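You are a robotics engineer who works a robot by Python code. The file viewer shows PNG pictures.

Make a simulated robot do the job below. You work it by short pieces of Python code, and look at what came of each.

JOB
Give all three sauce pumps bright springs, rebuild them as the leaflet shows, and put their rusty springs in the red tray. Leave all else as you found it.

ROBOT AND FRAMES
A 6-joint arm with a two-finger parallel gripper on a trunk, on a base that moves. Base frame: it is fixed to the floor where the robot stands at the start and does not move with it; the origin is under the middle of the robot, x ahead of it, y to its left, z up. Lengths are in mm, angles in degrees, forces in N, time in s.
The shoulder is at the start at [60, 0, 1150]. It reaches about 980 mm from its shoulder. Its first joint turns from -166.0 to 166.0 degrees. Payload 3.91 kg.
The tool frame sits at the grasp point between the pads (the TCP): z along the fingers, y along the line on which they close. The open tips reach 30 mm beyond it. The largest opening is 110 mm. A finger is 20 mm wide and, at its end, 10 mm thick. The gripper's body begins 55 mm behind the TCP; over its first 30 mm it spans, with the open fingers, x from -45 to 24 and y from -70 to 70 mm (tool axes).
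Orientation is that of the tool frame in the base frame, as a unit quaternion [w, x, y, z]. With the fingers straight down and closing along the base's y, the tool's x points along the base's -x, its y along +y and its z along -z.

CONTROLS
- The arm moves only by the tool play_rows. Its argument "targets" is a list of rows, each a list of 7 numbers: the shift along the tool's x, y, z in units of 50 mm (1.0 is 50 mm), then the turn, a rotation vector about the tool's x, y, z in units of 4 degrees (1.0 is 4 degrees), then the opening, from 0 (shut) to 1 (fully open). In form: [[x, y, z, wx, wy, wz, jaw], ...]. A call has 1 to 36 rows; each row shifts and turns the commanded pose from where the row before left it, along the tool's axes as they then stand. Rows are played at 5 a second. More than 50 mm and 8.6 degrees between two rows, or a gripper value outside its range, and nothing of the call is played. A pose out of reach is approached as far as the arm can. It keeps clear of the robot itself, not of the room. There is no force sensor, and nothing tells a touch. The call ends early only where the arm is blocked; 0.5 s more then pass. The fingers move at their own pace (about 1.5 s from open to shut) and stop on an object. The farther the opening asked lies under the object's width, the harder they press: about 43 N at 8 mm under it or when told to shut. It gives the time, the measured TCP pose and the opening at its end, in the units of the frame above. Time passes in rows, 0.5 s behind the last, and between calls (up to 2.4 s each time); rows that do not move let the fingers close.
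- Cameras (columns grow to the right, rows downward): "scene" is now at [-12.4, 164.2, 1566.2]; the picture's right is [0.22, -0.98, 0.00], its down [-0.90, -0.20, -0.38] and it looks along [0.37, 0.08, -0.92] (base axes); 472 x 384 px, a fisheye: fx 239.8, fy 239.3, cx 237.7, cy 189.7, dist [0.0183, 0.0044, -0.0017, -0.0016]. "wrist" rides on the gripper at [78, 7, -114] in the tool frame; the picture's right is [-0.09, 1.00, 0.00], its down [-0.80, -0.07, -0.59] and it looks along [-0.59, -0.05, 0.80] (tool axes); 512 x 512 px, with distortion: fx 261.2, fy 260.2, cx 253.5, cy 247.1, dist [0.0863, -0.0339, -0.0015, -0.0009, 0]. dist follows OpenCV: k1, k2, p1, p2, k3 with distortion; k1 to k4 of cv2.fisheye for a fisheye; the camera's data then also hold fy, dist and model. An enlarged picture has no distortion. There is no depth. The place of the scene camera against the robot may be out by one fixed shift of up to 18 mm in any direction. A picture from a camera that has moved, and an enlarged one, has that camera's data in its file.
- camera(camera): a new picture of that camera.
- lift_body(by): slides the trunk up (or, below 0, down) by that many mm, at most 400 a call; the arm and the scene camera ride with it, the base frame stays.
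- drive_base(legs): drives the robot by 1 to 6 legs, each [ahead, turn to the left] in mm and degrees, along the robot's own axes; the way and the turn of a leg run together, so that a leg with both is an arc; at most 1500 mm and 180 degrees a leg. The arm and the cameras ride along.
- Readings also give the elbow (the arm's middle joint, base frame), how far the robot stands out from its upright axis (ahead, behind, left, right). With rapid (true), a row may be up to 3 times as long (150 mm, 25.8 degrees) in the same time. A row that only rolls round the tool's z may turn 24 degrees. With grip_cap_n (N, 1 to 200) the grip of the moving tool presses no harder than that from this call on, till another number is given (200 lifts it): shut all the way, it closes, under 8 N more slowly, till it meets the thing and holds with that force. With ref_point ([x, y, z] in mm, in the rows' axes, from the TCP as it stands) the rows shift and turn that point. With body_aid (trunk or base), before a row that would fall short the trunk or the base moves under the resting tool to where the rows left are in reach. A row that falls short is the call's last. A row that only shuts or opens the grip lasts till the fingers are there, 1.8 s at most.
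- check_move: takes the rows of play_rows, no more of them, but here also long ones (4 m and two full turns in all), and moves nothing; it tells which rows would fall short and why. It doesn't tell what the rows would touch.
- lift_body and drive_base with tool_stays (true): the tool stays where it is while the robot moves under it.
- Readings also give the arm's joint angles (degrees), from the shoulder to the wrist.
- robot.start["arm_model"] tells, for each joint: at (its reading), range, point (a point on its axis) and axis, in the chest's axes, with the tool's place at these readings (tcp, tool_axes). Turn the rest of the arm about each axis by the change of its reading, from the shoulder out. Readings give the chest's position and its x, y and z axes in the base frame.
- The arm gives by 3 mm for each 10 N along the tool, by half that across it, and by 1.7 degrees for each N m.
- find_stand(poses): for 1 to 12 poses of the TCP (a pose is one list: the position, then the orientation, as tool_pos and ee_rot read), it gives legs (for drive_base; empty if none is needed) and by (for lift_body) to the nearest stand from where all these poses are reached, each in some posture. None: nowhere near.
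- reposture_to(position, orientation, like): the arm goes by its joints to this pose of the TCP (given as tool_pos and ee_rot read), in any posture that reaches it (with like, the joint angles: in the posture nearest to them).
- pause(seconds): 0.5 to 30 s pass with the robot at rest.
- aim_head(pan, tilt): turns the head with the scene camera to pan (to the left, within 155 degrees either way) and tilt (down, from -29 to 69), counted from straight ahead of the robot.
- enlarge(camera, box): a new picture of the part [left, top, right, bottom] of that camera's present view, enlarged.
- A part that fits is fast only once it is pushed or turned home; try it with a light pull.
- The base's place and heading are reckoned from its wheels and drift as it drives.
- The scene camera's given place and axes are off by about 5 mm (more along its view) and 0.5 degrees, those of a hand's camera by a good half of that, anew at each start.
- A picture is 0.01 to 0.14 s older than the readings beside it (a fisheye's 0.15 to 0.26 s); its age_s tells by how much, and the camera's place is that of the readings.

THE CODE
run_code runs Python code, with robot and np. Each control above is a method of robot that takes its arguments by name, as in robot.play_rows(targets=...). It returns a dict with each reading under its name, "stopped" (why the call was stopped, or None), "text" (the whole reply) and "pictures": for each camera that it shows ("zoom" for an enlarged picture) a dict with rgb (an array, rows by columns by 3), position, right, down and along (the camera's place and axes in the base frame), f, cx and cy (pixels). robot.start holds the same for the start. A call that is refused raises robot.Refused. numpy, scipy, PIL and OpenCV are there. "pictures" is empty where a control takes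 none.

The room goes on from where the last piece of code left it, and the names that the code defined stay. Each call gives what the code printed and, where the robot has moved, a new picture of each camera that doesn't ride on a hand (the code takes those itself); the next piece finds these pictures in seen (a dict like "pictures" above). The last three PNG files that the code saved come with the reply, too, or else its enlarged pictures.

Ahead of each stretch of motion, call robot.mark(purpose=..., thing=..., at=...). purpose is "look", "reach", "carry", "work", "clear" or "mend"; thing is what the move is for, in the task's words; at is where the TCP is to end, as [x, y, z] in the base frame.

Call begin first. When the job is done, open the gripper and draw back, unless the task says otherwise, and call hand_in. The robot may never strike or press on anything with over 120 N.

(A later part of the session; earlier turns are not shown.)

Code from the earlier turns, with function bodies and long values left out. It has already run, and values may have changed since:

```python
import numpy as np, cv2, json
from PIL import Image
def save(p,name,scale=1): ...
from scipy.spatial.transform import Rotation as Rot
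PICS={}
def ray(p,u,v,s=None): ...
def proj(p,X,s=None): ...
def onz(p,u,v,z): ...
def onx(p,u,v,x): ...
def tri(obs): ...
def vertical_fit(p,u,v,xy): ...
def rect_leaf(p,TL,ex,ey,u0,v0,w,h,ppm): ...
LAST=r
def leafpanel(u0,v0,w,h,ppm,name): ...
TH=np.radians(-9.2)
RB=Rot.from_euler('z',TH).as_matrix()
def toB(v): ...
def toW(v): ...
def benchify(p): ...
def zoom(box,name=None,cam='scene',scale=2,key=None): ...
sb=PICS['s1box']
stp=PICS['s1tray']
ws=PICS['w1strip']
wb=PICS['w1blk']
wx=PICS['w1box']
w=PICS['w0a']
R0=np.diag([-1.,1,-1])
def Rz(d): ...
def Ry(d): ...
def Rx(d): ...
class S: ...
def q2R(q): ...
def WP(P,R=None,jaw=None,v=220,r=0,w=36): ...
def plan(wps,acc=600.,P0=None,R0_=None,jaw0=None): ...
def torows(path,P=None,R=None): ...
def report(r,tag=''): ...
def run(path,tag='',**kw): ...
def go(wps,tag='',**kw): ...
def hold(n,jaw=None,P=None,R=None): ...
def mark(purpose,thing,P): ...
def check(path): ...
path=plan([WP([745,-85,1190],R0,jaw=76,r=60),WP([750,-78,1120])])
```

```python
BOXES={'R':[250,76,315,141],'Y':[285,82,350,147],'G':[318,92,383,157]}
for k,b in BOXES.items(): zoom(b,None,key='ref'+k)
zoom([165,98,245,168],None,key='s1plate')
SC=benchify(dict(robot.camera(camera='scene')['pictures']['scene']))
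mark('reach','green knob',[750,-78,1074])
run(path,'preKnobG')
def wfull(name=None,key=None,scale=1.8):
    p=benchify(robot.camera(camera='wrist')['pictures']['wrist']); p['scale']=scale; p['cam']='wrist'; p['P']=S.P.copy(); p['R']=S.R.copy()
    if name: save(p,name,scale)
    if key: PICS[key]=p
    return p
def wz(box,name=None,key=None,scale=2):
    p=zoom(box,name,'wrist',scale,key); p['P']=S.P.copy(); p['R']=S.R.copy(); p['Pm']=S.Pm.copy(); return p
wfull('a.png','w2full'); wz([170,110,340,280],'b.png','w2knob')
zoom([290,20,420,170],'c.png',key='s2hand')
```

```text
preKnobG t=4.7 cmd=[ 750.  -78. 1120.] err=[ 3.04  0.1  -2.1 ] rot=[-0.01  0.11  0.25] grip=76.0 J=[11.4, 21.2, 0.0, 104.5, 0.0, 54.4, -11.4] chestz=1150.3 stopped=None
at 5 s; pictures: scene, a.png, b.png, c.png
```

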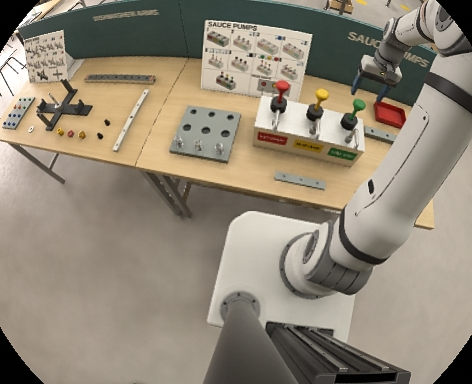

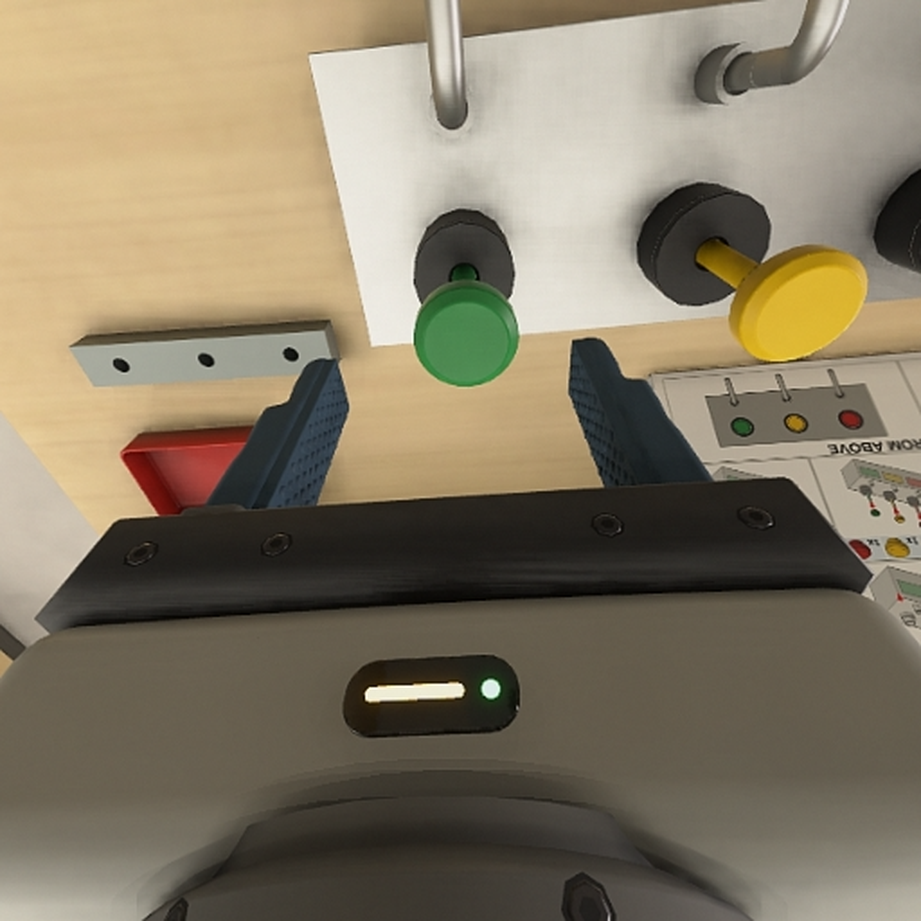

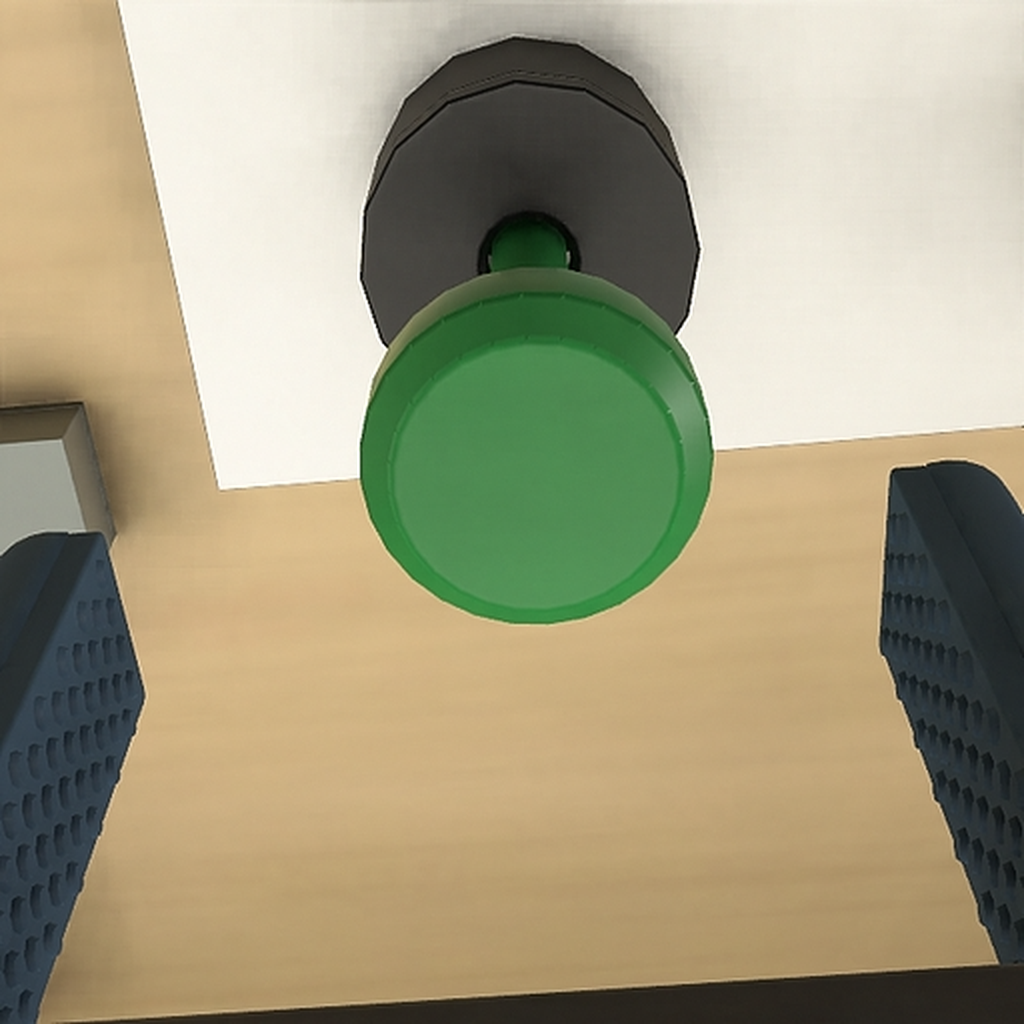

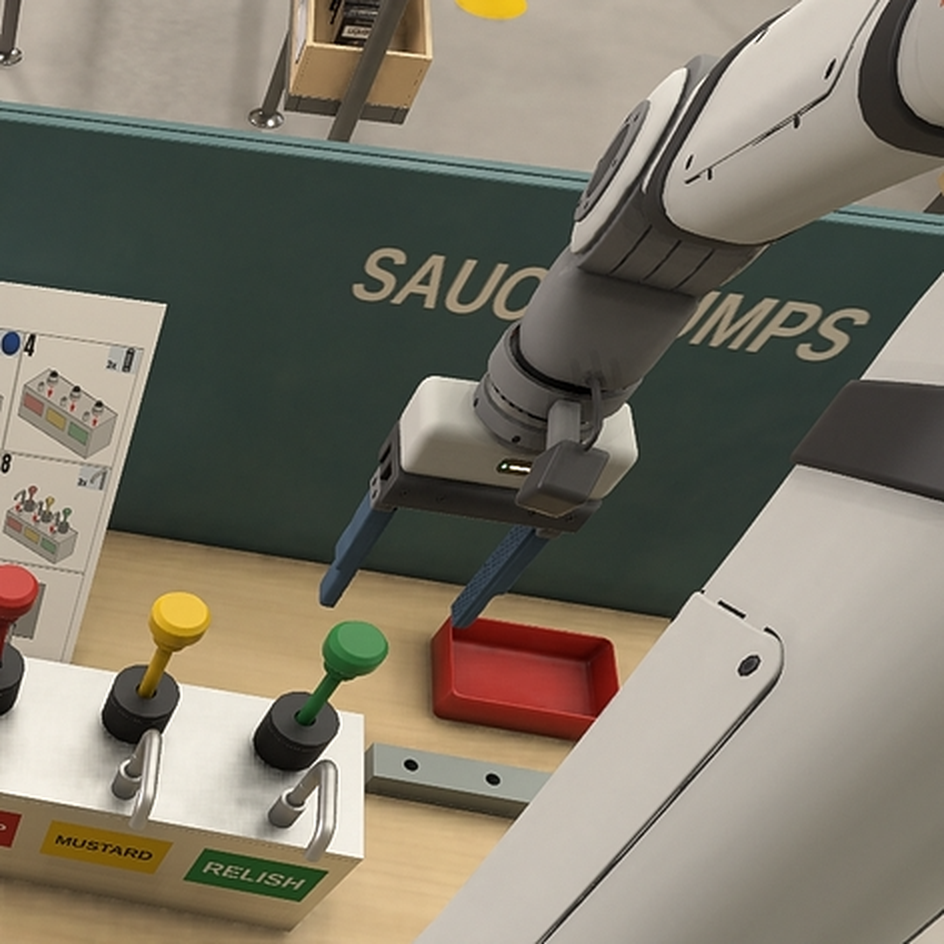

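```python
k2=PICS['w2knob']
print(k2['position'],S.Pm, S.Rm.T@(k2['position']-S.Pm))
def camR(p): return np.array([p['right'],p['down'],p['along']]).T
for key,(P,R) in dict(w0a=(toB([315.6,-290.6,1274.9]),RB.T@q2R([0,0.001,1,0])),w1blk=(toB([464.4,-349.3,1275.6]),RB.T@q2R([0,0.078,0.997,0])),w2knob=(S.Pm,S.Rm)).items():
    p=PICS[key]; print(key,R.T@(p['position']-P)); print(np.round((R.T@camR(p)).T,4).tolist())
wz([150,170,260,280],'a.png','w2fL'); wz([280,160,390,270],'b.png','w2fR'); wz([330,60,500,230],'c.png','w2Y')
```

```text
[ 672.73  -71.77 1233.7 ] [ 753.04  -77.9  1117.9 ] [  80.52    6.47 -115.64]
w0a [  79.11    5.04 -115.5 ]
[[-0.0857, 0.9963, -0.0003], [-0.8017, -0.0691, -0.5936], [-0.5914, -0.0505, 0.8047]]
w1blk [  77.43    6.34 -113.7 ]
[[-0.0901, 0.9959, -0.0002], [-0.801, -0.0726, -0.5944], [-0.5919, -0.0534, 0.8042]]
w2knob [  80.52    6.47 -115.64]
[[-0.0906, 0.9959, 0.0015], [-0.8004, -0.0719, -0.5951], [-0.5926, -0.0549, 0.8036]]
at 5 s; pictures: a.png, b.png, c.png
```

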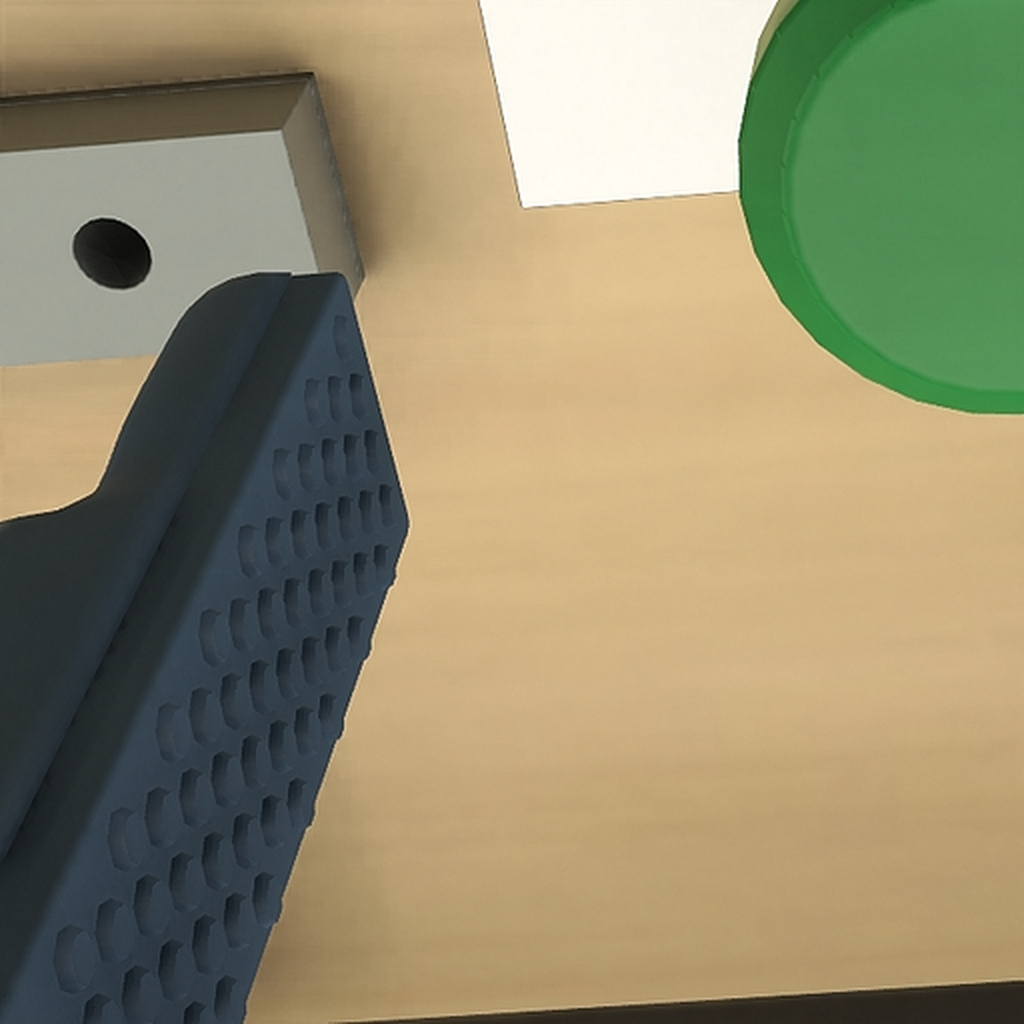

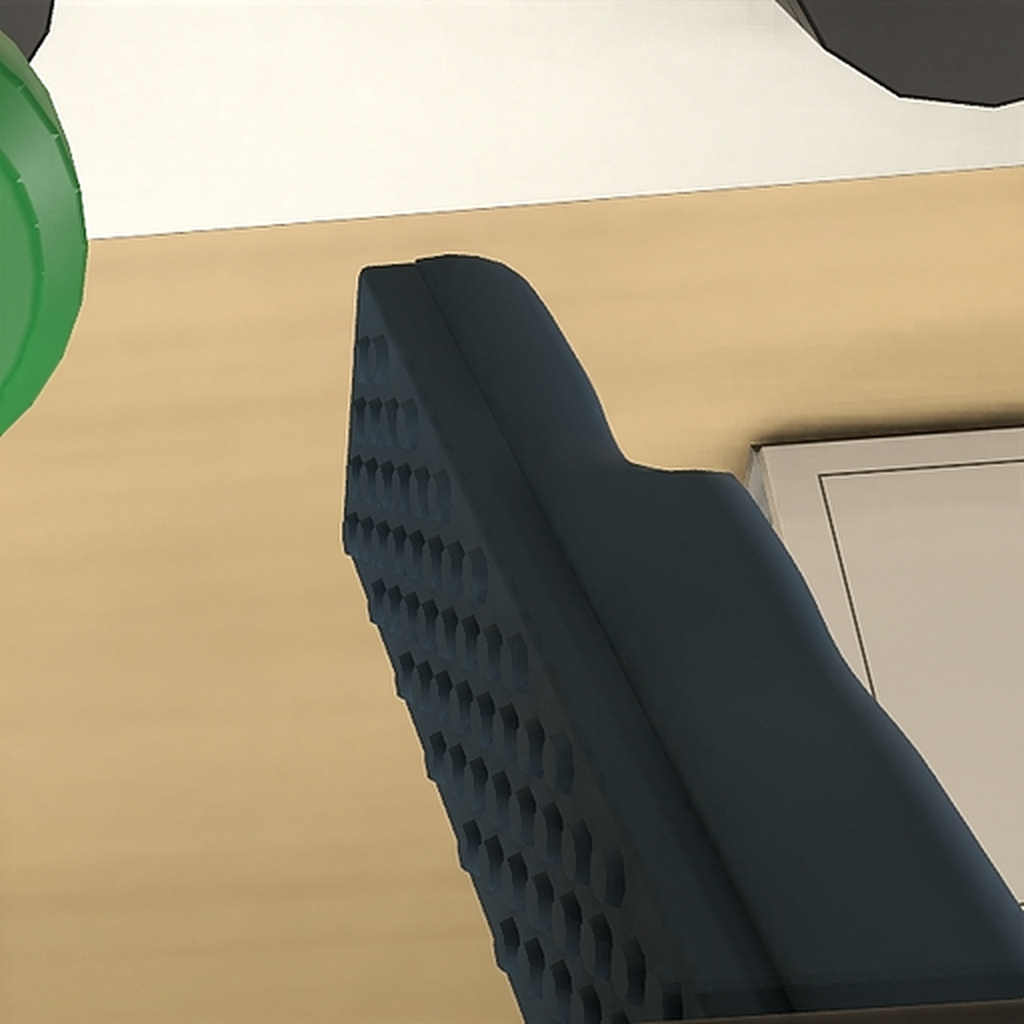

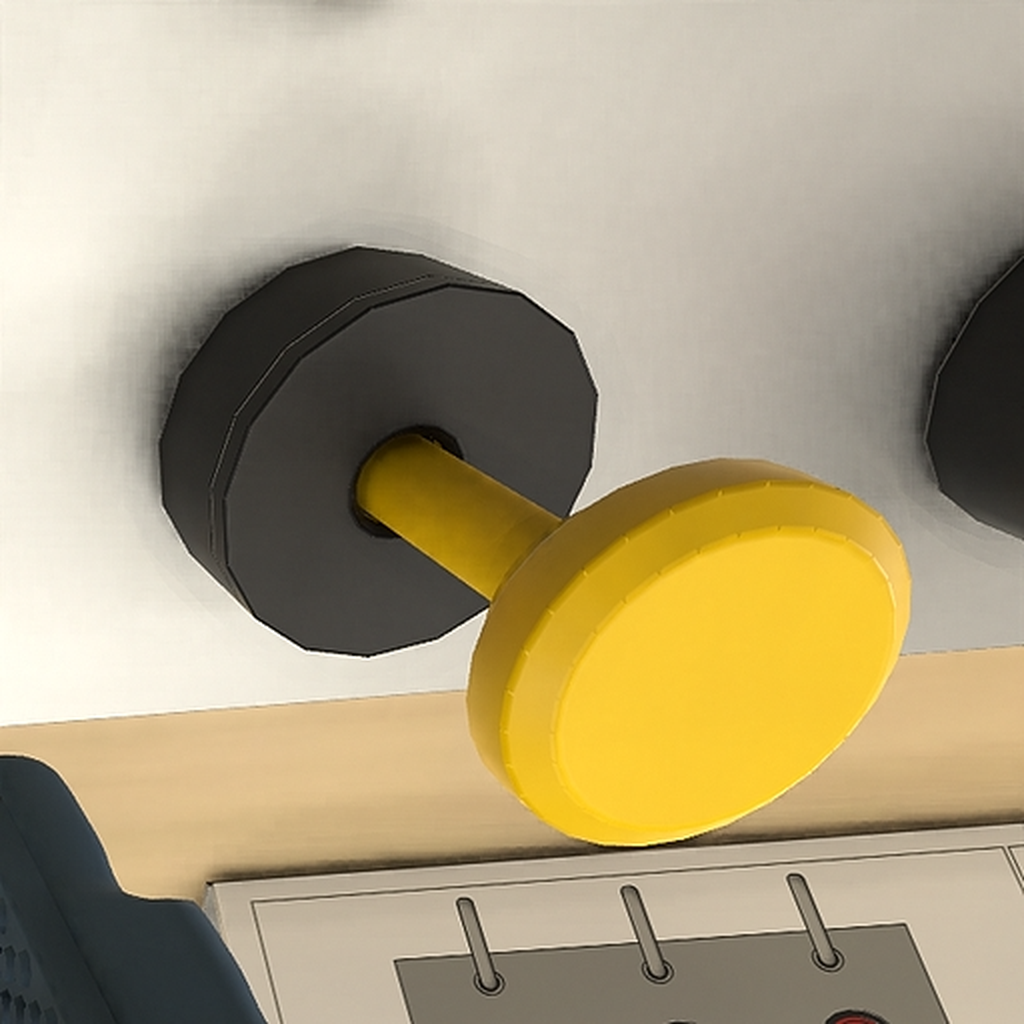

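```python
print(np.round((S.R.T@camR(k2)).T,4).tolist(), S.R.T@(k2['position']-S.P))
Pi=toB([465,-349.3,1275.8]); Ri=RB.T@Rz(-9.07)@R0
print(np.round((Ri.T@camR(wb)).T,4).tolist(), Ri.T@(wb['position']-Pi))
Ri=RB.T@R0; print(np.round((Ri.T@camR(w)).T,4).tolist(),Ri.T@(w['position']-toB([315.5,-291.2,1276.1])))
CR=Rot.from_matrix(np.array([[-0.0877,0.9961,0],[-0.8012,-0.0706,-0.5942],[-0.5919,-0.0521,0.8043]]).T).as_matrix(); CP=np.array([78.,6.5,-114])
def cdir(p,u,v):
    s=p.get('scale',1); u=(u+.5)/s-.5; v=(v+.5)/s-.5
    return np.array([(u-p['cx'])/p['f'],(v-p['cy'])/p.get('fy',p['f']),1.])
fL=PICS['w2fL']; fR=PICS['w2fR']
FO=[('Ln',fL,343,276,-38),('Rn',fR,361,269,38),('Lf',fL,409,527,-38),('Rf',fR,343,545,38),('Rn110',w,540,175,55),('Rf110',w,513,375,55)]
for n,p,u,v,y in FO:
    d=CR@cdir(p,u,v); print(n,CP+d*(30-CP[2])/d[2], CP+d*(y-CP[1])/d[1])
# rail edge and screws
wf=PICS['w2full']
for u,v in [(142,553),(277,544),(607,524),(756,517),(117,520),(790,478)]:
    o,d=ray(wf,u,v); d=camR(wf).T@d; d=CR@d; print(u,v,CP+d*(-55-CP[2])/d[2],CP+d*(24-CP[0])/d[0])
```

```text
[[-0.0862, 0.9963, 0.0018], [-0.8019, -0.0683, -0.5935], [-0.5912, -0.0525, 0.8048]] [  77.27    6.23 -113.7 ]
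[[-0.088, 0.9961, -0.0002], [-0.8012, -0.0709, -0.5944], [-0.592, -0.0521, 0.8042]] [  78.03    6.07 -113.5 ]
[[-0.0877, 0.9961, -0.0003], [-0.8016, -0.0707, -0.5936], [-0.5913, -0.0517, 0.8047]] [  79.     5.8 -114.3]
Ln [ 10.85 -39.44  30.  ] [ 12.96 -38.    25.48]
Rn [10.89 38.39 30.  ] [11.71 38.   28.24]
Lf [ -8.35 -39.41  30.  ] [ -5.7  -38.    25.58]
Rf [-9.19 38.32 30.  ] [-8.33 38.   28.57]
Rn110 [10.77 55.43 30.  ] [11.37 55.   28.73]
Rf110 [-8.34 55.38 30.  ] [-7.67 55.   28.89]
142 553 [ 15.26 -56.1  -55.  ] [ 24.   -47.38 -63.22]
277 544 [ 15.09 -31.79 -55.  ] [ 24.   -26.37 -63.36]
607 524 [ 14.95  27.58 -55.  ] [ 24.    24.55 -63.47]
756 517 [ 14.79  52.26 -55.  ] [ 24.    45.59 -63.6 ]
117 520 [ 23.75 -56.23 -55.  ] [ 24.   -55.94 -55.27]
790 478 [ 23.35  55.02 -55.  ] [ 24.    54.44 -55.7 ]
at 5 s; pictures: none, as the robot has not moved
```

```python
from scipy.optimize import least_squares
from scipy.ndimage import map_coordinates, gaussian_filter
def ring(c,r,ang,n=0,ph=0,ax=None):
    ang=np.radians(ang)
    if n:
        st_=2*np.pi/n; rr=r*np.cos(st_/2)/np.cos(((ang-np.radians(ph))%st_)-st_/2)
    else: rr=r+0*ang
    X=np.stack([rr*np.cos(ang),rr*np.sin(ang),0*ang],1)
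    if ax is not None: X=X@ax.T
    return np.array(c)+X
def edges(p,uv,nr,k,sign=0,sig=0.7):
    im=gaussian_filter(p['rgb'].astype(float),(sig,sig,0)); t=np.arange(-k,k+.01,.25)
    G=uv[:,None,:]+t[None,:,None]*nr[:,None,:]
    V=np.stack([map_coordinates(im[...,c],[G[...,1],G[...,0]],order=1,mode='nearest') for c in range(3)],-1)
    D=np.gradient(V,axis=1)*4
    g=np.linalg.norm(D,axis=-1) if sign==0 else np.maximum(sign*D.sum(-1)/1.73,0)
    i=g.argmax(1); E=G[np.arange(len(uv)),i]; st_=g.max(1)
    H,Wd=im.shape[:2]; ok=(i>0)&(i<len(t)-1)&(E[:,0]>2)&(E[:,1]>2)&(E[:,0]<Wd-3)&(E[:,1]<H-3)&(st_>1.5)
    return E,ok
def fitring(p,c,r,arcs=((0,360),),n=0,ph=0,fixr=False,freez=False,ks=(8,4,2),sign=0,ax=None):
    ang=np.concatenate([np.arange(a0,a1,2.) for a0,a1 in arcs]); c=np.array(c,float); x=np.array([0,0,0,r,ph],float)
    A=np.eye(3) if ax is None else ax
    free=[0,1]+([2] if freez else [])+([] if fixr else [3])+([4] if n else [])
    for k in ks:
        f=lambda x,a: proj(p,ring(c+A@x[:3],x[3],a,n,x[4],ax),1)
        uv=f(x,ang); t=f(x,ang+.05)-f(x,ang-.05); nr=np.stack([t[:,1],-t[:,0]],1); nr/=np.linalg.norm(nr,axis=1)[:,None]
        nr*=np.sign(((uv-proj(p,c+A@x[:3],1))*nr).sum(1))[:,None]
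        E,ok=edges(p,uv,nr,k,sign)
        def res(y):
            z=x.copy(); z[free]=y; return ((f(z,ang)-E)*nr).sum(1)[ok]
        s=least_squares(res,x[free],loss='cauchy',f_scale=max(.4,k/6)); x[free]=s.x
    out=dict(c=c+A@x[:3],r=x[3],ph=x[4],rms=np.median(abs(s.fun)),nok=ok.mean(),uv=f(x,ang),E=E[ok])
    p.setdefault('draw',[]).append(out['uv']); return out
def pr(n,o): print(n,o['c'],'r=%.2f ph=%.1f med=%.2f ok=%.2f'%(o['r'],o['ph'],o['rms'],o['nok']))
def show(p,name,extra=(),clear=True,scale=None):
    s=scale or p.get('scale',2); im=np.array(Image.fromarray(p['rgb']).resize((int(p['rgb'].shape[1]*s),int(p['rgb'].shape[0]*s)),Image.LANCZOS))
    for col,L_ in (((255,0,255),p.get('draw',[])),((0,255,255),[proj(p,X,1) for X in extra])):
        for uv in L_:
            for u,v in (uv[::2] if len(uv)>20 else uv): cv2.circle(im,(int(round((u+.5)*s-.5)),int(round((v+.5)*s-.5))),1 if len(uv)>20 else 3,col,-1)
    Image.fromarray(im).save(name)
    if clear: p['draw']=[]
def guess(p,uvc,uve,z):
    c=onz(p,*uvc,z); return c,np.linalg.norm(onz(p,*uve,z)-c)
y2=PICS['w2Y']
kG=fitring(k2,*guess(k2,(538,478),(682,465),1062)); pr('knobG top',kG)
kG2=fitring(k2,*guess(k2,(537,462),(713,450),1058),ks=(5,3,2)); pr('knobG rim',kG2)
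cG=fitring(k2,*guess(k2,(529,257),(698,247),985),arcs=((70,290),),n=16); pr('colG',cG)
kY=fitring(y2,*guess(y2,(727,683),(893,640),1062)); pr('knobY top',kY)
cY=fitring(y2,*guess(y2,(412,477),(597,395),985),arcs=((110,380),),n=16); pr('colY',cY)
show(k2,'a.png'); show(y2,'b.png')
```

```text
knobG top [ 750.61  -75.   1062.  ] r=16.44 ph=0.0 med=0.08 ok=0.99
knobG rim [ 750.54  -74.96 1058.  ] r=20.89 ph=0.0 med=0.24 ok=0.98
colG [749.54 -74.87 985.  ] r=26.39 ph=-0.5 med=0.22 ok=0.96
knobY top [ 750.66   50.06 1062.  ] r=16.84 ph=0.0 med=0.49 ok=0.86
colY [749.36  47.89 985.  ] r=26.36 ph=0.1 med=0.26 ok=0.99
at 5 s; pictures: a.png, b.png
```

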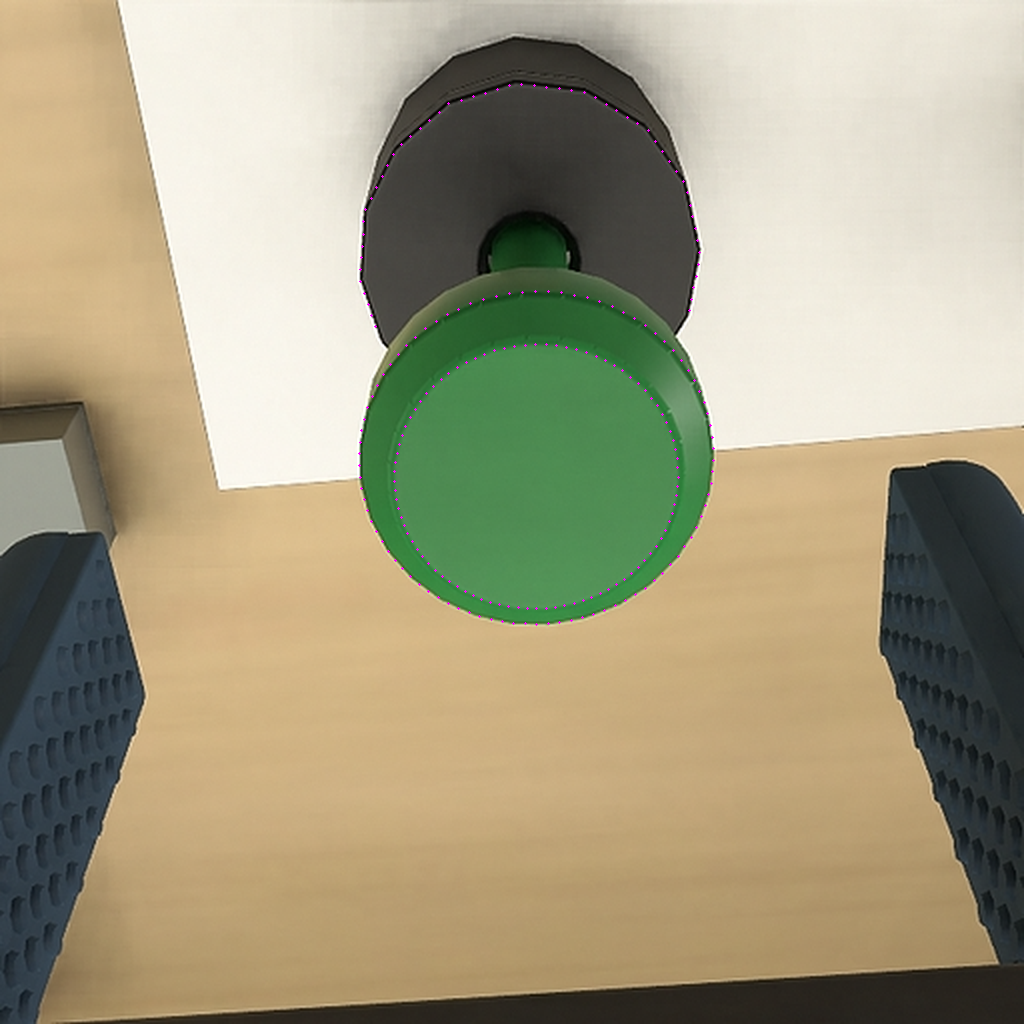

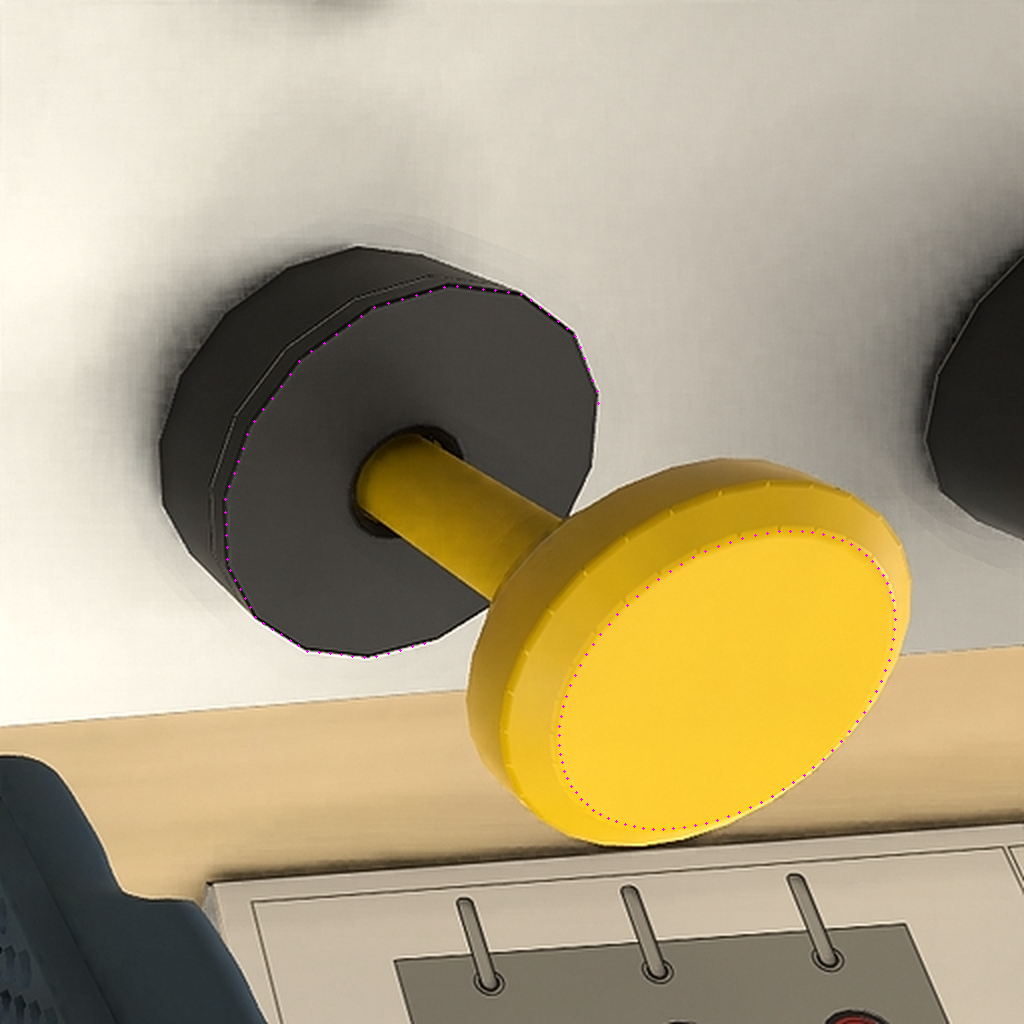

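```python
wz([35,150,205,230],'a.png','w2blk'); wz([160,10,280,110],'b.png','w2cor')
show(PICS['s1plate'],'c.png')
```

```text
at 5 s; pictures: a.png, b.png, c.png
```

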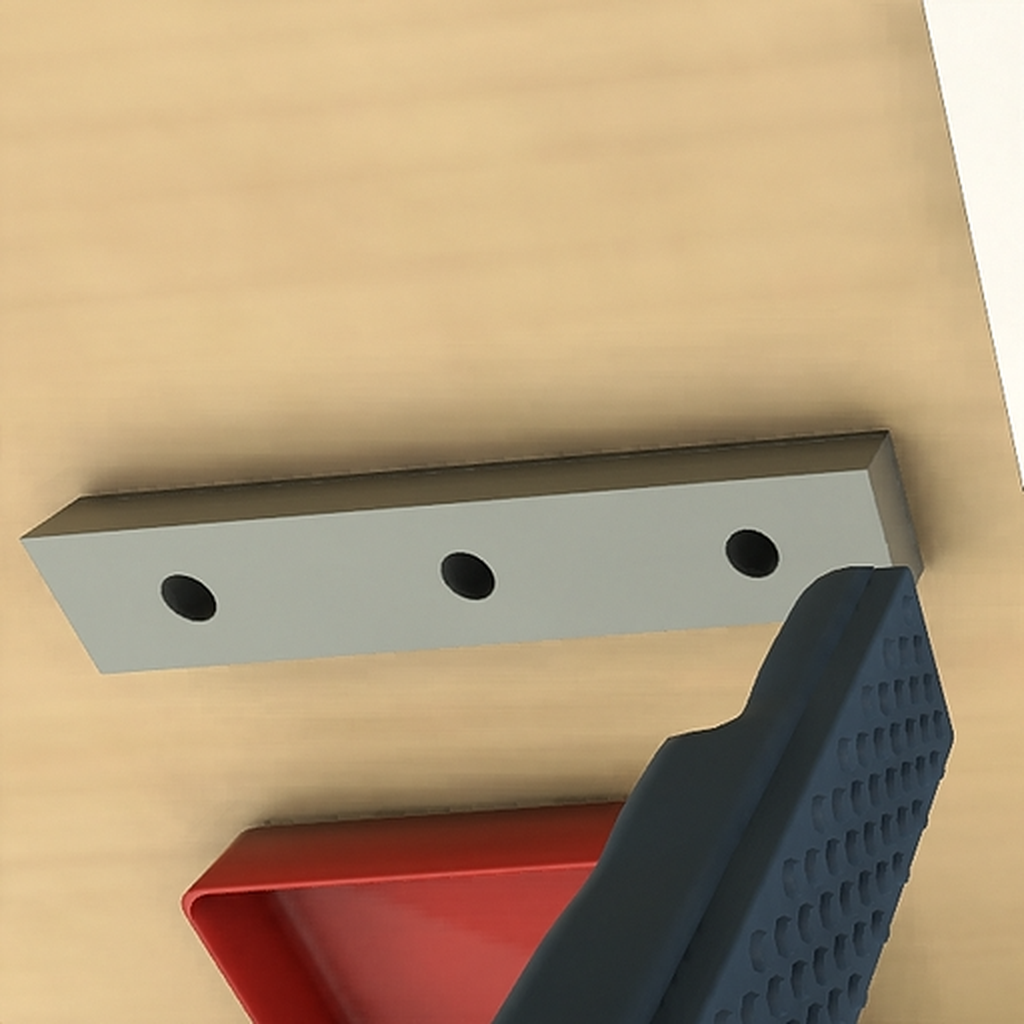

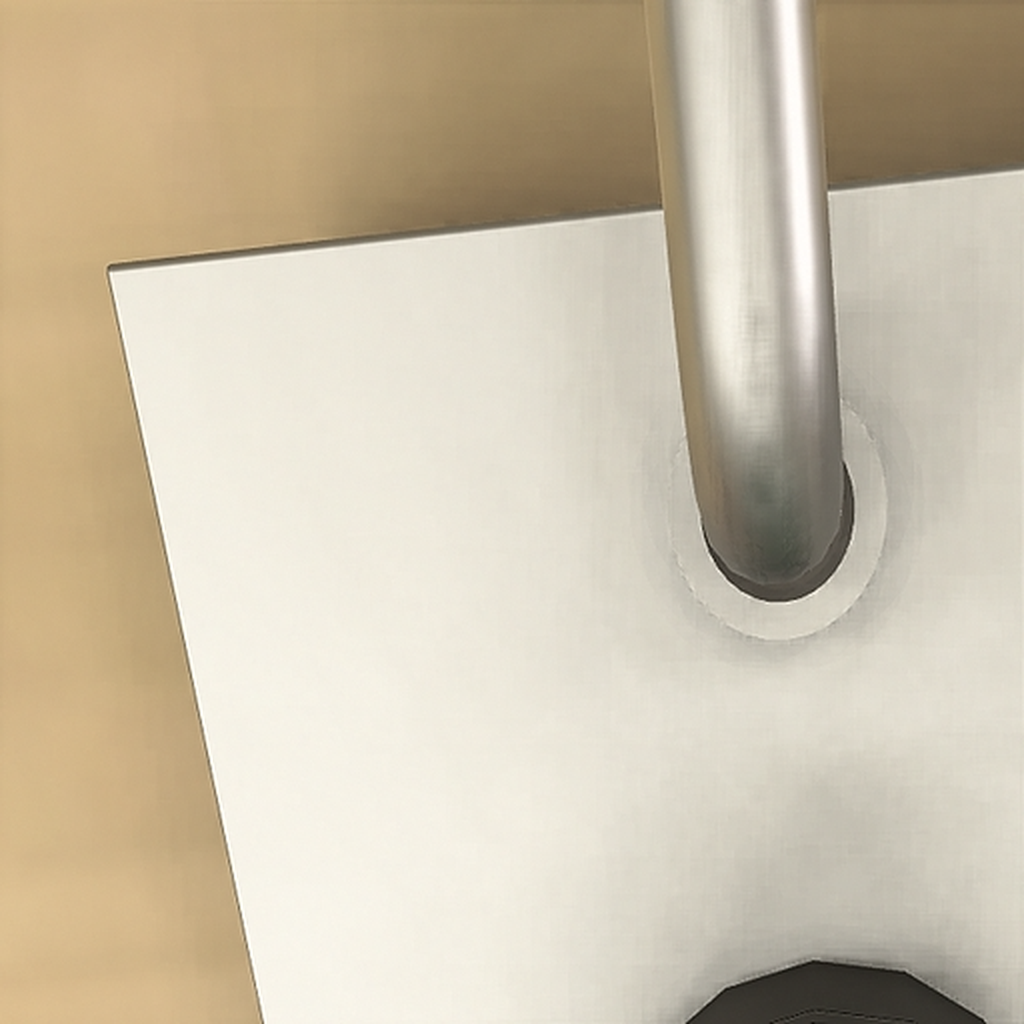

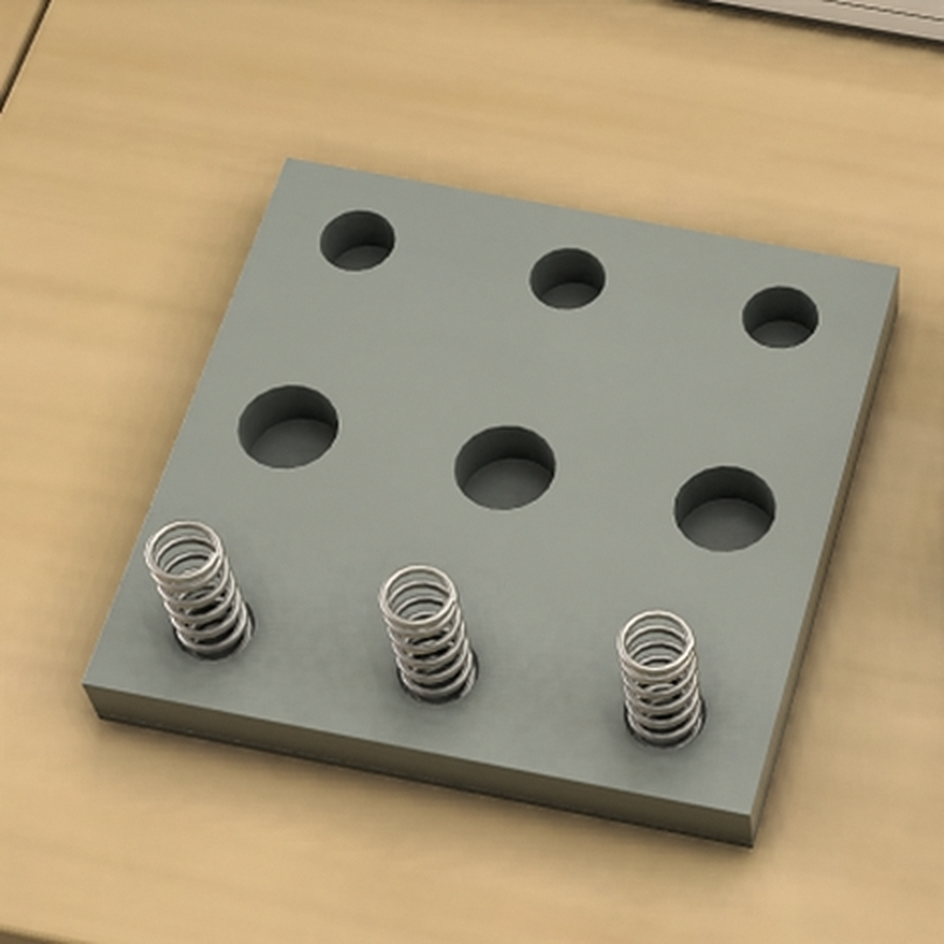

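```python
sp=PICS['s1plate']; b2=PICS['w2blk']; c2=PICS['w2cor']
OBS=[]  # station, landmark, dir, sigma(rad)
def ob(stn,lm,p,u,v,px=1.2): OBS.append((stn,lm,cdir(p,u,v),max(px/p.get('scale',1)/p['f'],3e-4)))
def obX(stn,lm,p,X,sig=4e-4):
    c=camR(p).T@(np.array(X)-p['position']); OBS.append((stn,lm,c/c[2],sig))
STN={'w1':(toB([465,-349.3,1275.8]),RB.T@Rz(-9.07)@R0),'w2':(S.P.copy(),S.R.copy())}
G0=dict(th=0,zt=830,zb=950,a0=655,a1=797,l0=-140,l1=234,pa=750,pl=47,pitch=124,zc=985,zk=1062,
  sa=557,sl=47,sp=59,zs=838,sth=0,ba=841,bl=-307,bp=74,zbl=858,bth=0,bw=19,bh=104,
  qa=677,ql=414,qp=74,qd=80,zq=850,qth=0,qa0=570,qa1=785,ql0=303,ql1=525,
  kGa=750,kGl=-75,kYa=750,kYl=49,kRa=750,kRl=173)
def LM(g):
    def rot(c,th,d): t=np.radians(th); return np.array([c[0]+np.cos(t)*d[0]-np.sin(t)*d[1],c[1]+np.sin(t)*d[0]+np.cos(t)*d[1],d[2]])
    L={}; c=(g['pa'],g['pl'])
    for n,(a_,l_) in dict(FR=('a0','l0'),FL=('a0','l1'),BR=('a1','l0'),BL=('a1','l1')).items():
        L['box'+n]=rot(c,g['th'],(g[a_]-c[0],g[l_]-c[1],g['zb'])); L['box'+n+'b']=rot(c,g['th'],(g[a_]-c[0],g[l_]-c[1],g['zt']))
    for n,i in (('G',-1),('Y',0),('R',1)):
        L['col'+n]=rot(c,g['th'],(0,i*g['pitch'],g['zc'])); L['knob'+n]=np.array([g['k'+n+'a'],g['k'+n+'l'],g['zk']])
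    for n,i in (('R',-1),('M',0),('L',1)):
        L['strip'+n]=rot((g['sa'],g['sl']),g['sth'],(0,i*g['sp'],g['zs']))
        L['blk'+n]=rot((g['ba'],g['bl']),g['bth'],(0,i*g['bp'],g['zbl']))
        L['mid'+n]=rot((g['qa'],g['ql']),g['qth'],(0,i*g['qp'],g['zq'])); L['back'+n]=rot((g['qa'],g['ql']),g['qth'],(g['qd'],i*g['qp'],g['zq']))
    for n,(i,j) in dict(FR=(-1,-1),FL=(-1,1),BR=(1,-1),BL=(1,1)).items():
        L['blk'+n]=rot((g['ba'],g['bl']),g['bth'],(i*g['bw'],j*g['bh'],g['zbl'])); L['blk'+n+'b']=rot((g['ba'],g['bl']),g['bth'],(i*g['bw'],j*g['bh'],g['zt']))
    for n,(a_,l_) in dict(FR=('qa0','ql0'),FL=('qa0','ql1'),BR=('qa1','ql0'),BL=('qa1','ql1')).items():
        L['pl'+n]=rot((g['qa'],g['ql']),g['qth'],(g[a_]-g['qa'],g[l_]-g['ql'],g['zq'])); L['pl'+n+'b']=rot((g['qa'],g['ql']),g['qth'],(g[a_]-g['qa'],g[l_]-g['ql'],g['zt']))
    return L
for lm,p,u,v in [('stripR',sb,439.5,908),('stripM',sb,335,887),('stripL',sb,231.5,867),('blkL',stp,188,646),('blkM',stp,347.5,673.5),('blkR',stp,509,702),
  ('blkFRb',stp,548,779),('blkFR',stp,589,749),('blkBR',stp,582,683),('blkBL',stp,115,603),('blkFL',stp,115,667),
  ('boxFR',sb,780,696),('boxBR',sb,780,479),('boxFLb',sb,46,689),('boxFL',sb,58,566),('boxBL',sb,105,365),('boxFRb',sb,668,807),
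  ('backL',sp,357.5,240),('backM',sp,567.5,278.5),('backR',sp,780.5,316.5),('midL',sp,288.5,426.5),('midM',sp,505,467),('midR',sp,725,508.5),
  ('plBL',sp,288,158),('plBR',sp,900,268),('plFL',sp,82,684),('plFR',sp,750,814),('plFRb',sp,753,847),('plFLb',sp,100,718)]: ob('s1',lm,p,u,v)
for lm,p,u,v in [('stripR',ws,242,558.5),('stripM',ws,506.5,534),('stripL',ws,775,509.5),('blkL',wb,574,516),('blkM',wb,376,529),('blkR',wb,181,542),('blkFRb',wb,92,469),('blkFLb',wb,659,430),
  ('blkFR',wb,83,507),('blkBR',wb,101,588),('blkFL',wb,667,467),('blkBL',wb,667,550),('boxFR',wb,934,147),('boxBR',wb,896,565),('boxBRb',wb,822,359),('boxFLb',wx,930,63)]: ob('w1',lm,p,u,v)
for lm,p,u,v in [('blkL',b2,752,553),('blkM',b2,468,575.5),('blkR',b2,188.5,597.5),('blkFR',b2,20,539),('blkBR',b2,102,673),('blkFL',b2,867,469),('blkFLb',b2,888,431),('blkFRb',b2,80,497),
  ('boxFR',c2,110,272),('boxBR',fL,523,208)]: ob('w2',lm,p,u,v)
obX('w2','knobG',k2,kG['c']); obX('w2','colG',k2,cG['c']); obX('w2','knobY',y2,kY['c']); obX('w2','colY',y2,cY['c'])
o=fitring(wx,*guess(wx,(445,690),(556,650),985),arcs=((110,300),),n=16); pr('w1colY',o); obX('w1','colY',wx,o['c'],8e-4)
for n,(uk,vk,uc,vc) in dict(R=(242,278,216,404),Y=(503,322,450,443),G=(772,367,691,483)).items():
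    p=PICS['ref'+n]
    o=fitring(p,onz(sb,uk,vk,1066),17,ks=(4,2,1.5)); pr('s knob'+n,o); obX('s1','knob'+n,p,o['c'])
    o=fitring(p,onz(sb,uc,vc,988),27,n=16,ks=(4,2,1.5)); pr('s col'+n,o); obX('s1','col'+n,p,o['c'])
show(PICS['refG'],'a.png'); show(PICS['refR'],'b.png')
SCP=sb['position'].copy(); SCR=camR(sb)
def BA(verbose=True):
    gk=list(G0); st_=list(STN)
    def unpack(x):
        g=dict(zip(gk,x[:len(gk)])); x=x[len(gk):]
        cp=CP+x[:3]; cr=Rot.from_rotvec(np.radians(x[3:6])).as_matrix()@CR
        cams={'s1':(SCP+x[6:9],Rot.from_rotvec(np.radians(x[9:12])).as_matrix()@SCR)}
        pri=[x[:3]/2.5,x[3:6]/.3,x[6:9]/12,x[9:12]/.6]; tl={}
        for i,s in enumerate(st_):
            d=x[12+6*i:18+6*i]; P,R=STN[s]; R=Rot.from_rotvec(np.radians(d[3:])).as_matrix()@R; P=P+d[:3]
            cams[s]=(P+R@cp,R@cr); pri+=[d[:3]/.5,d[3:]/.08]; tl[s]=d
        return g,cp,cr,cams,pri,tl
    def res(x):
        g,cp,cr,cams,pri,tl=unpack(x); L=LM(g); out=[]
        for s,lm,d,sig in OBS:
            P,R=cams[s]; c=R.T@(L[lm]-P); out.append((c[:2]/c[2]-d[:2])/sig)
        fo=[]
        for n,p,u,v,y in FO:
            X=np.array([9.7 if n[1]=='n' else -9.7,y+np.sign(y)*0.4,29.7]); d=cr@cdir(p,u,v); d/=np.linalg.norm(d); e=X-cp; fo.append((e-d*(e@d))/0.4)
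        return np.concatenate(out+fo+pri+[(np.array([g[k]-G0[k] for k in gk]))/50])
    x0=np.r_[[G0[k] for k in gk],np.zeros(12+6*len(st_))]
    s=least_squares(res,x0,loss='soft_l1',f_scale=2); g,cp,cr,cams,pri,tl=unpack(s.x)
    sd=np.sqrt(np.diag(np.linalg.inv(s.jac.T@s.jac)))
    if verbose:
        print({k:(round(float(v),2),round(float(e),1)) for (k,v),e in zip(g.items(),sd)})
        print('cp',cp,sd[len(gk):len(gk)+3],'dcr',s.x[len(gk)+3:len(gk)+6],sd[len(gk)+3:len(gk)+6],'scene',s.x[len(gk)+6:len(gk)+12]); print({k:v for k,v in list(tl.items())[-6:]})
        r=s.fun[:2*len(OBS)].reshape(-1,2); print('rms',r.std(),[(OBS[i][0],OBS[i][1],r[i].round(1).tolist()) for i in np.where(abs(r).max(1)>2.5)[0]])
    S.g,S.cp,S.cr,S.cams,S.L=g,cp,cr,cams,LM(g)
BA()
```

```text
w1colY [747.44  46.23 985.  ] r=26.69 ph=0.8 med=0.23 ok=0.76
s knobR [ 758.83  170.84 1066.  ] r=16.71 ph=0.0 med=0.26 ok=0.91
s colR [755.15 171.02 988.  ] r=26.75 ph=-0.3 med=0.23 ok=0.89
s knobY [ 758.64   45.94 1066.  ] r=16.75 ph=0.0 med=0.20 ok=0.91
s colY [755.04  46.93 988.  ] r=26.70 ph=0.1 med=0.24 ok=0.96
s knobG [ 758.55  -78.91 1066.  ] r=16.69 ph=0.0 med=0.25 ok=0.92
s colG [755.1 -77.  988. ] r=26.67 ph=0.5 med=0.22 ok=0.88
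{'th': (0.14, 0.1), 'zt': (821.96, 1.6), 'zb': (943.58, 1.2), 'a0': (657.61, 0.8), 'a1': (801.03, 1.0), 'l0': (-138.37, 0.5), 'l1': (240.02, 1.3), 'pa': (751.83, 0.8), 'pl': (50.45, 0.8), 'pitch': (124.66, 0.4), 'zc': (980.13, 1.2), 'zk': (1061.85, 1.0), 'sa': (557.54, 0.9), 'sl': (50.45, 0.9), 'sp': (59.77, 0.3), 'zs': (830.58, 1.6), 'sth': (0.13, 0.2), 'ba': (846.57, 1.2), 'bl': (-307.65, 0.8), 'bp': (74.62, 0.3), 'zbl': (846.92, 1.5), 'bth': (0.08, 0.2), 'bw': (19.52, 0.1), 'bh': (109.15, 0.3), 'qa': (676.86, 1.6), 'ql': (420.17, 2.0), 'qp': (74.94, 0.4), 'qd': (80.06, 0.5), 'zq': (842.92, 1.7), 'qth': (0.11, 0.2), 'qa0': (567.09, 1.5), 'qa1': (786.21, 1.8), 'ql0': (310.19, 1.6), 'ql1': (529.41, 2.4), 'kGa': (751.63, 0.7), 'kGl': (-74.28, 0.5), 'kYa': (751.46, 0.8), 'kYl': (50.2, 0.8), 'kRa': (751.7, 1.1), 'kRl': (174.93, 1.1)}
cp [  76.1     7.05 -112.79] [0.45 0.32 0.6 ] dcr [ 0.1  -0.01 -0.14] [0.08 0.12 0.13] scene [-6.01  2.63 -4.76  0.05  0.02  0.1 ]
{'w1': array([-0.02,  0.17,  0.15, -0.01, -0.03, -0.03]), 'w2': array([ 0.02, -0.18, -0.13, -0.  ,  0.03,  0.05])}
rms 0.4506651185633245 []
at 5 s; pictures: a.png, b.png
```

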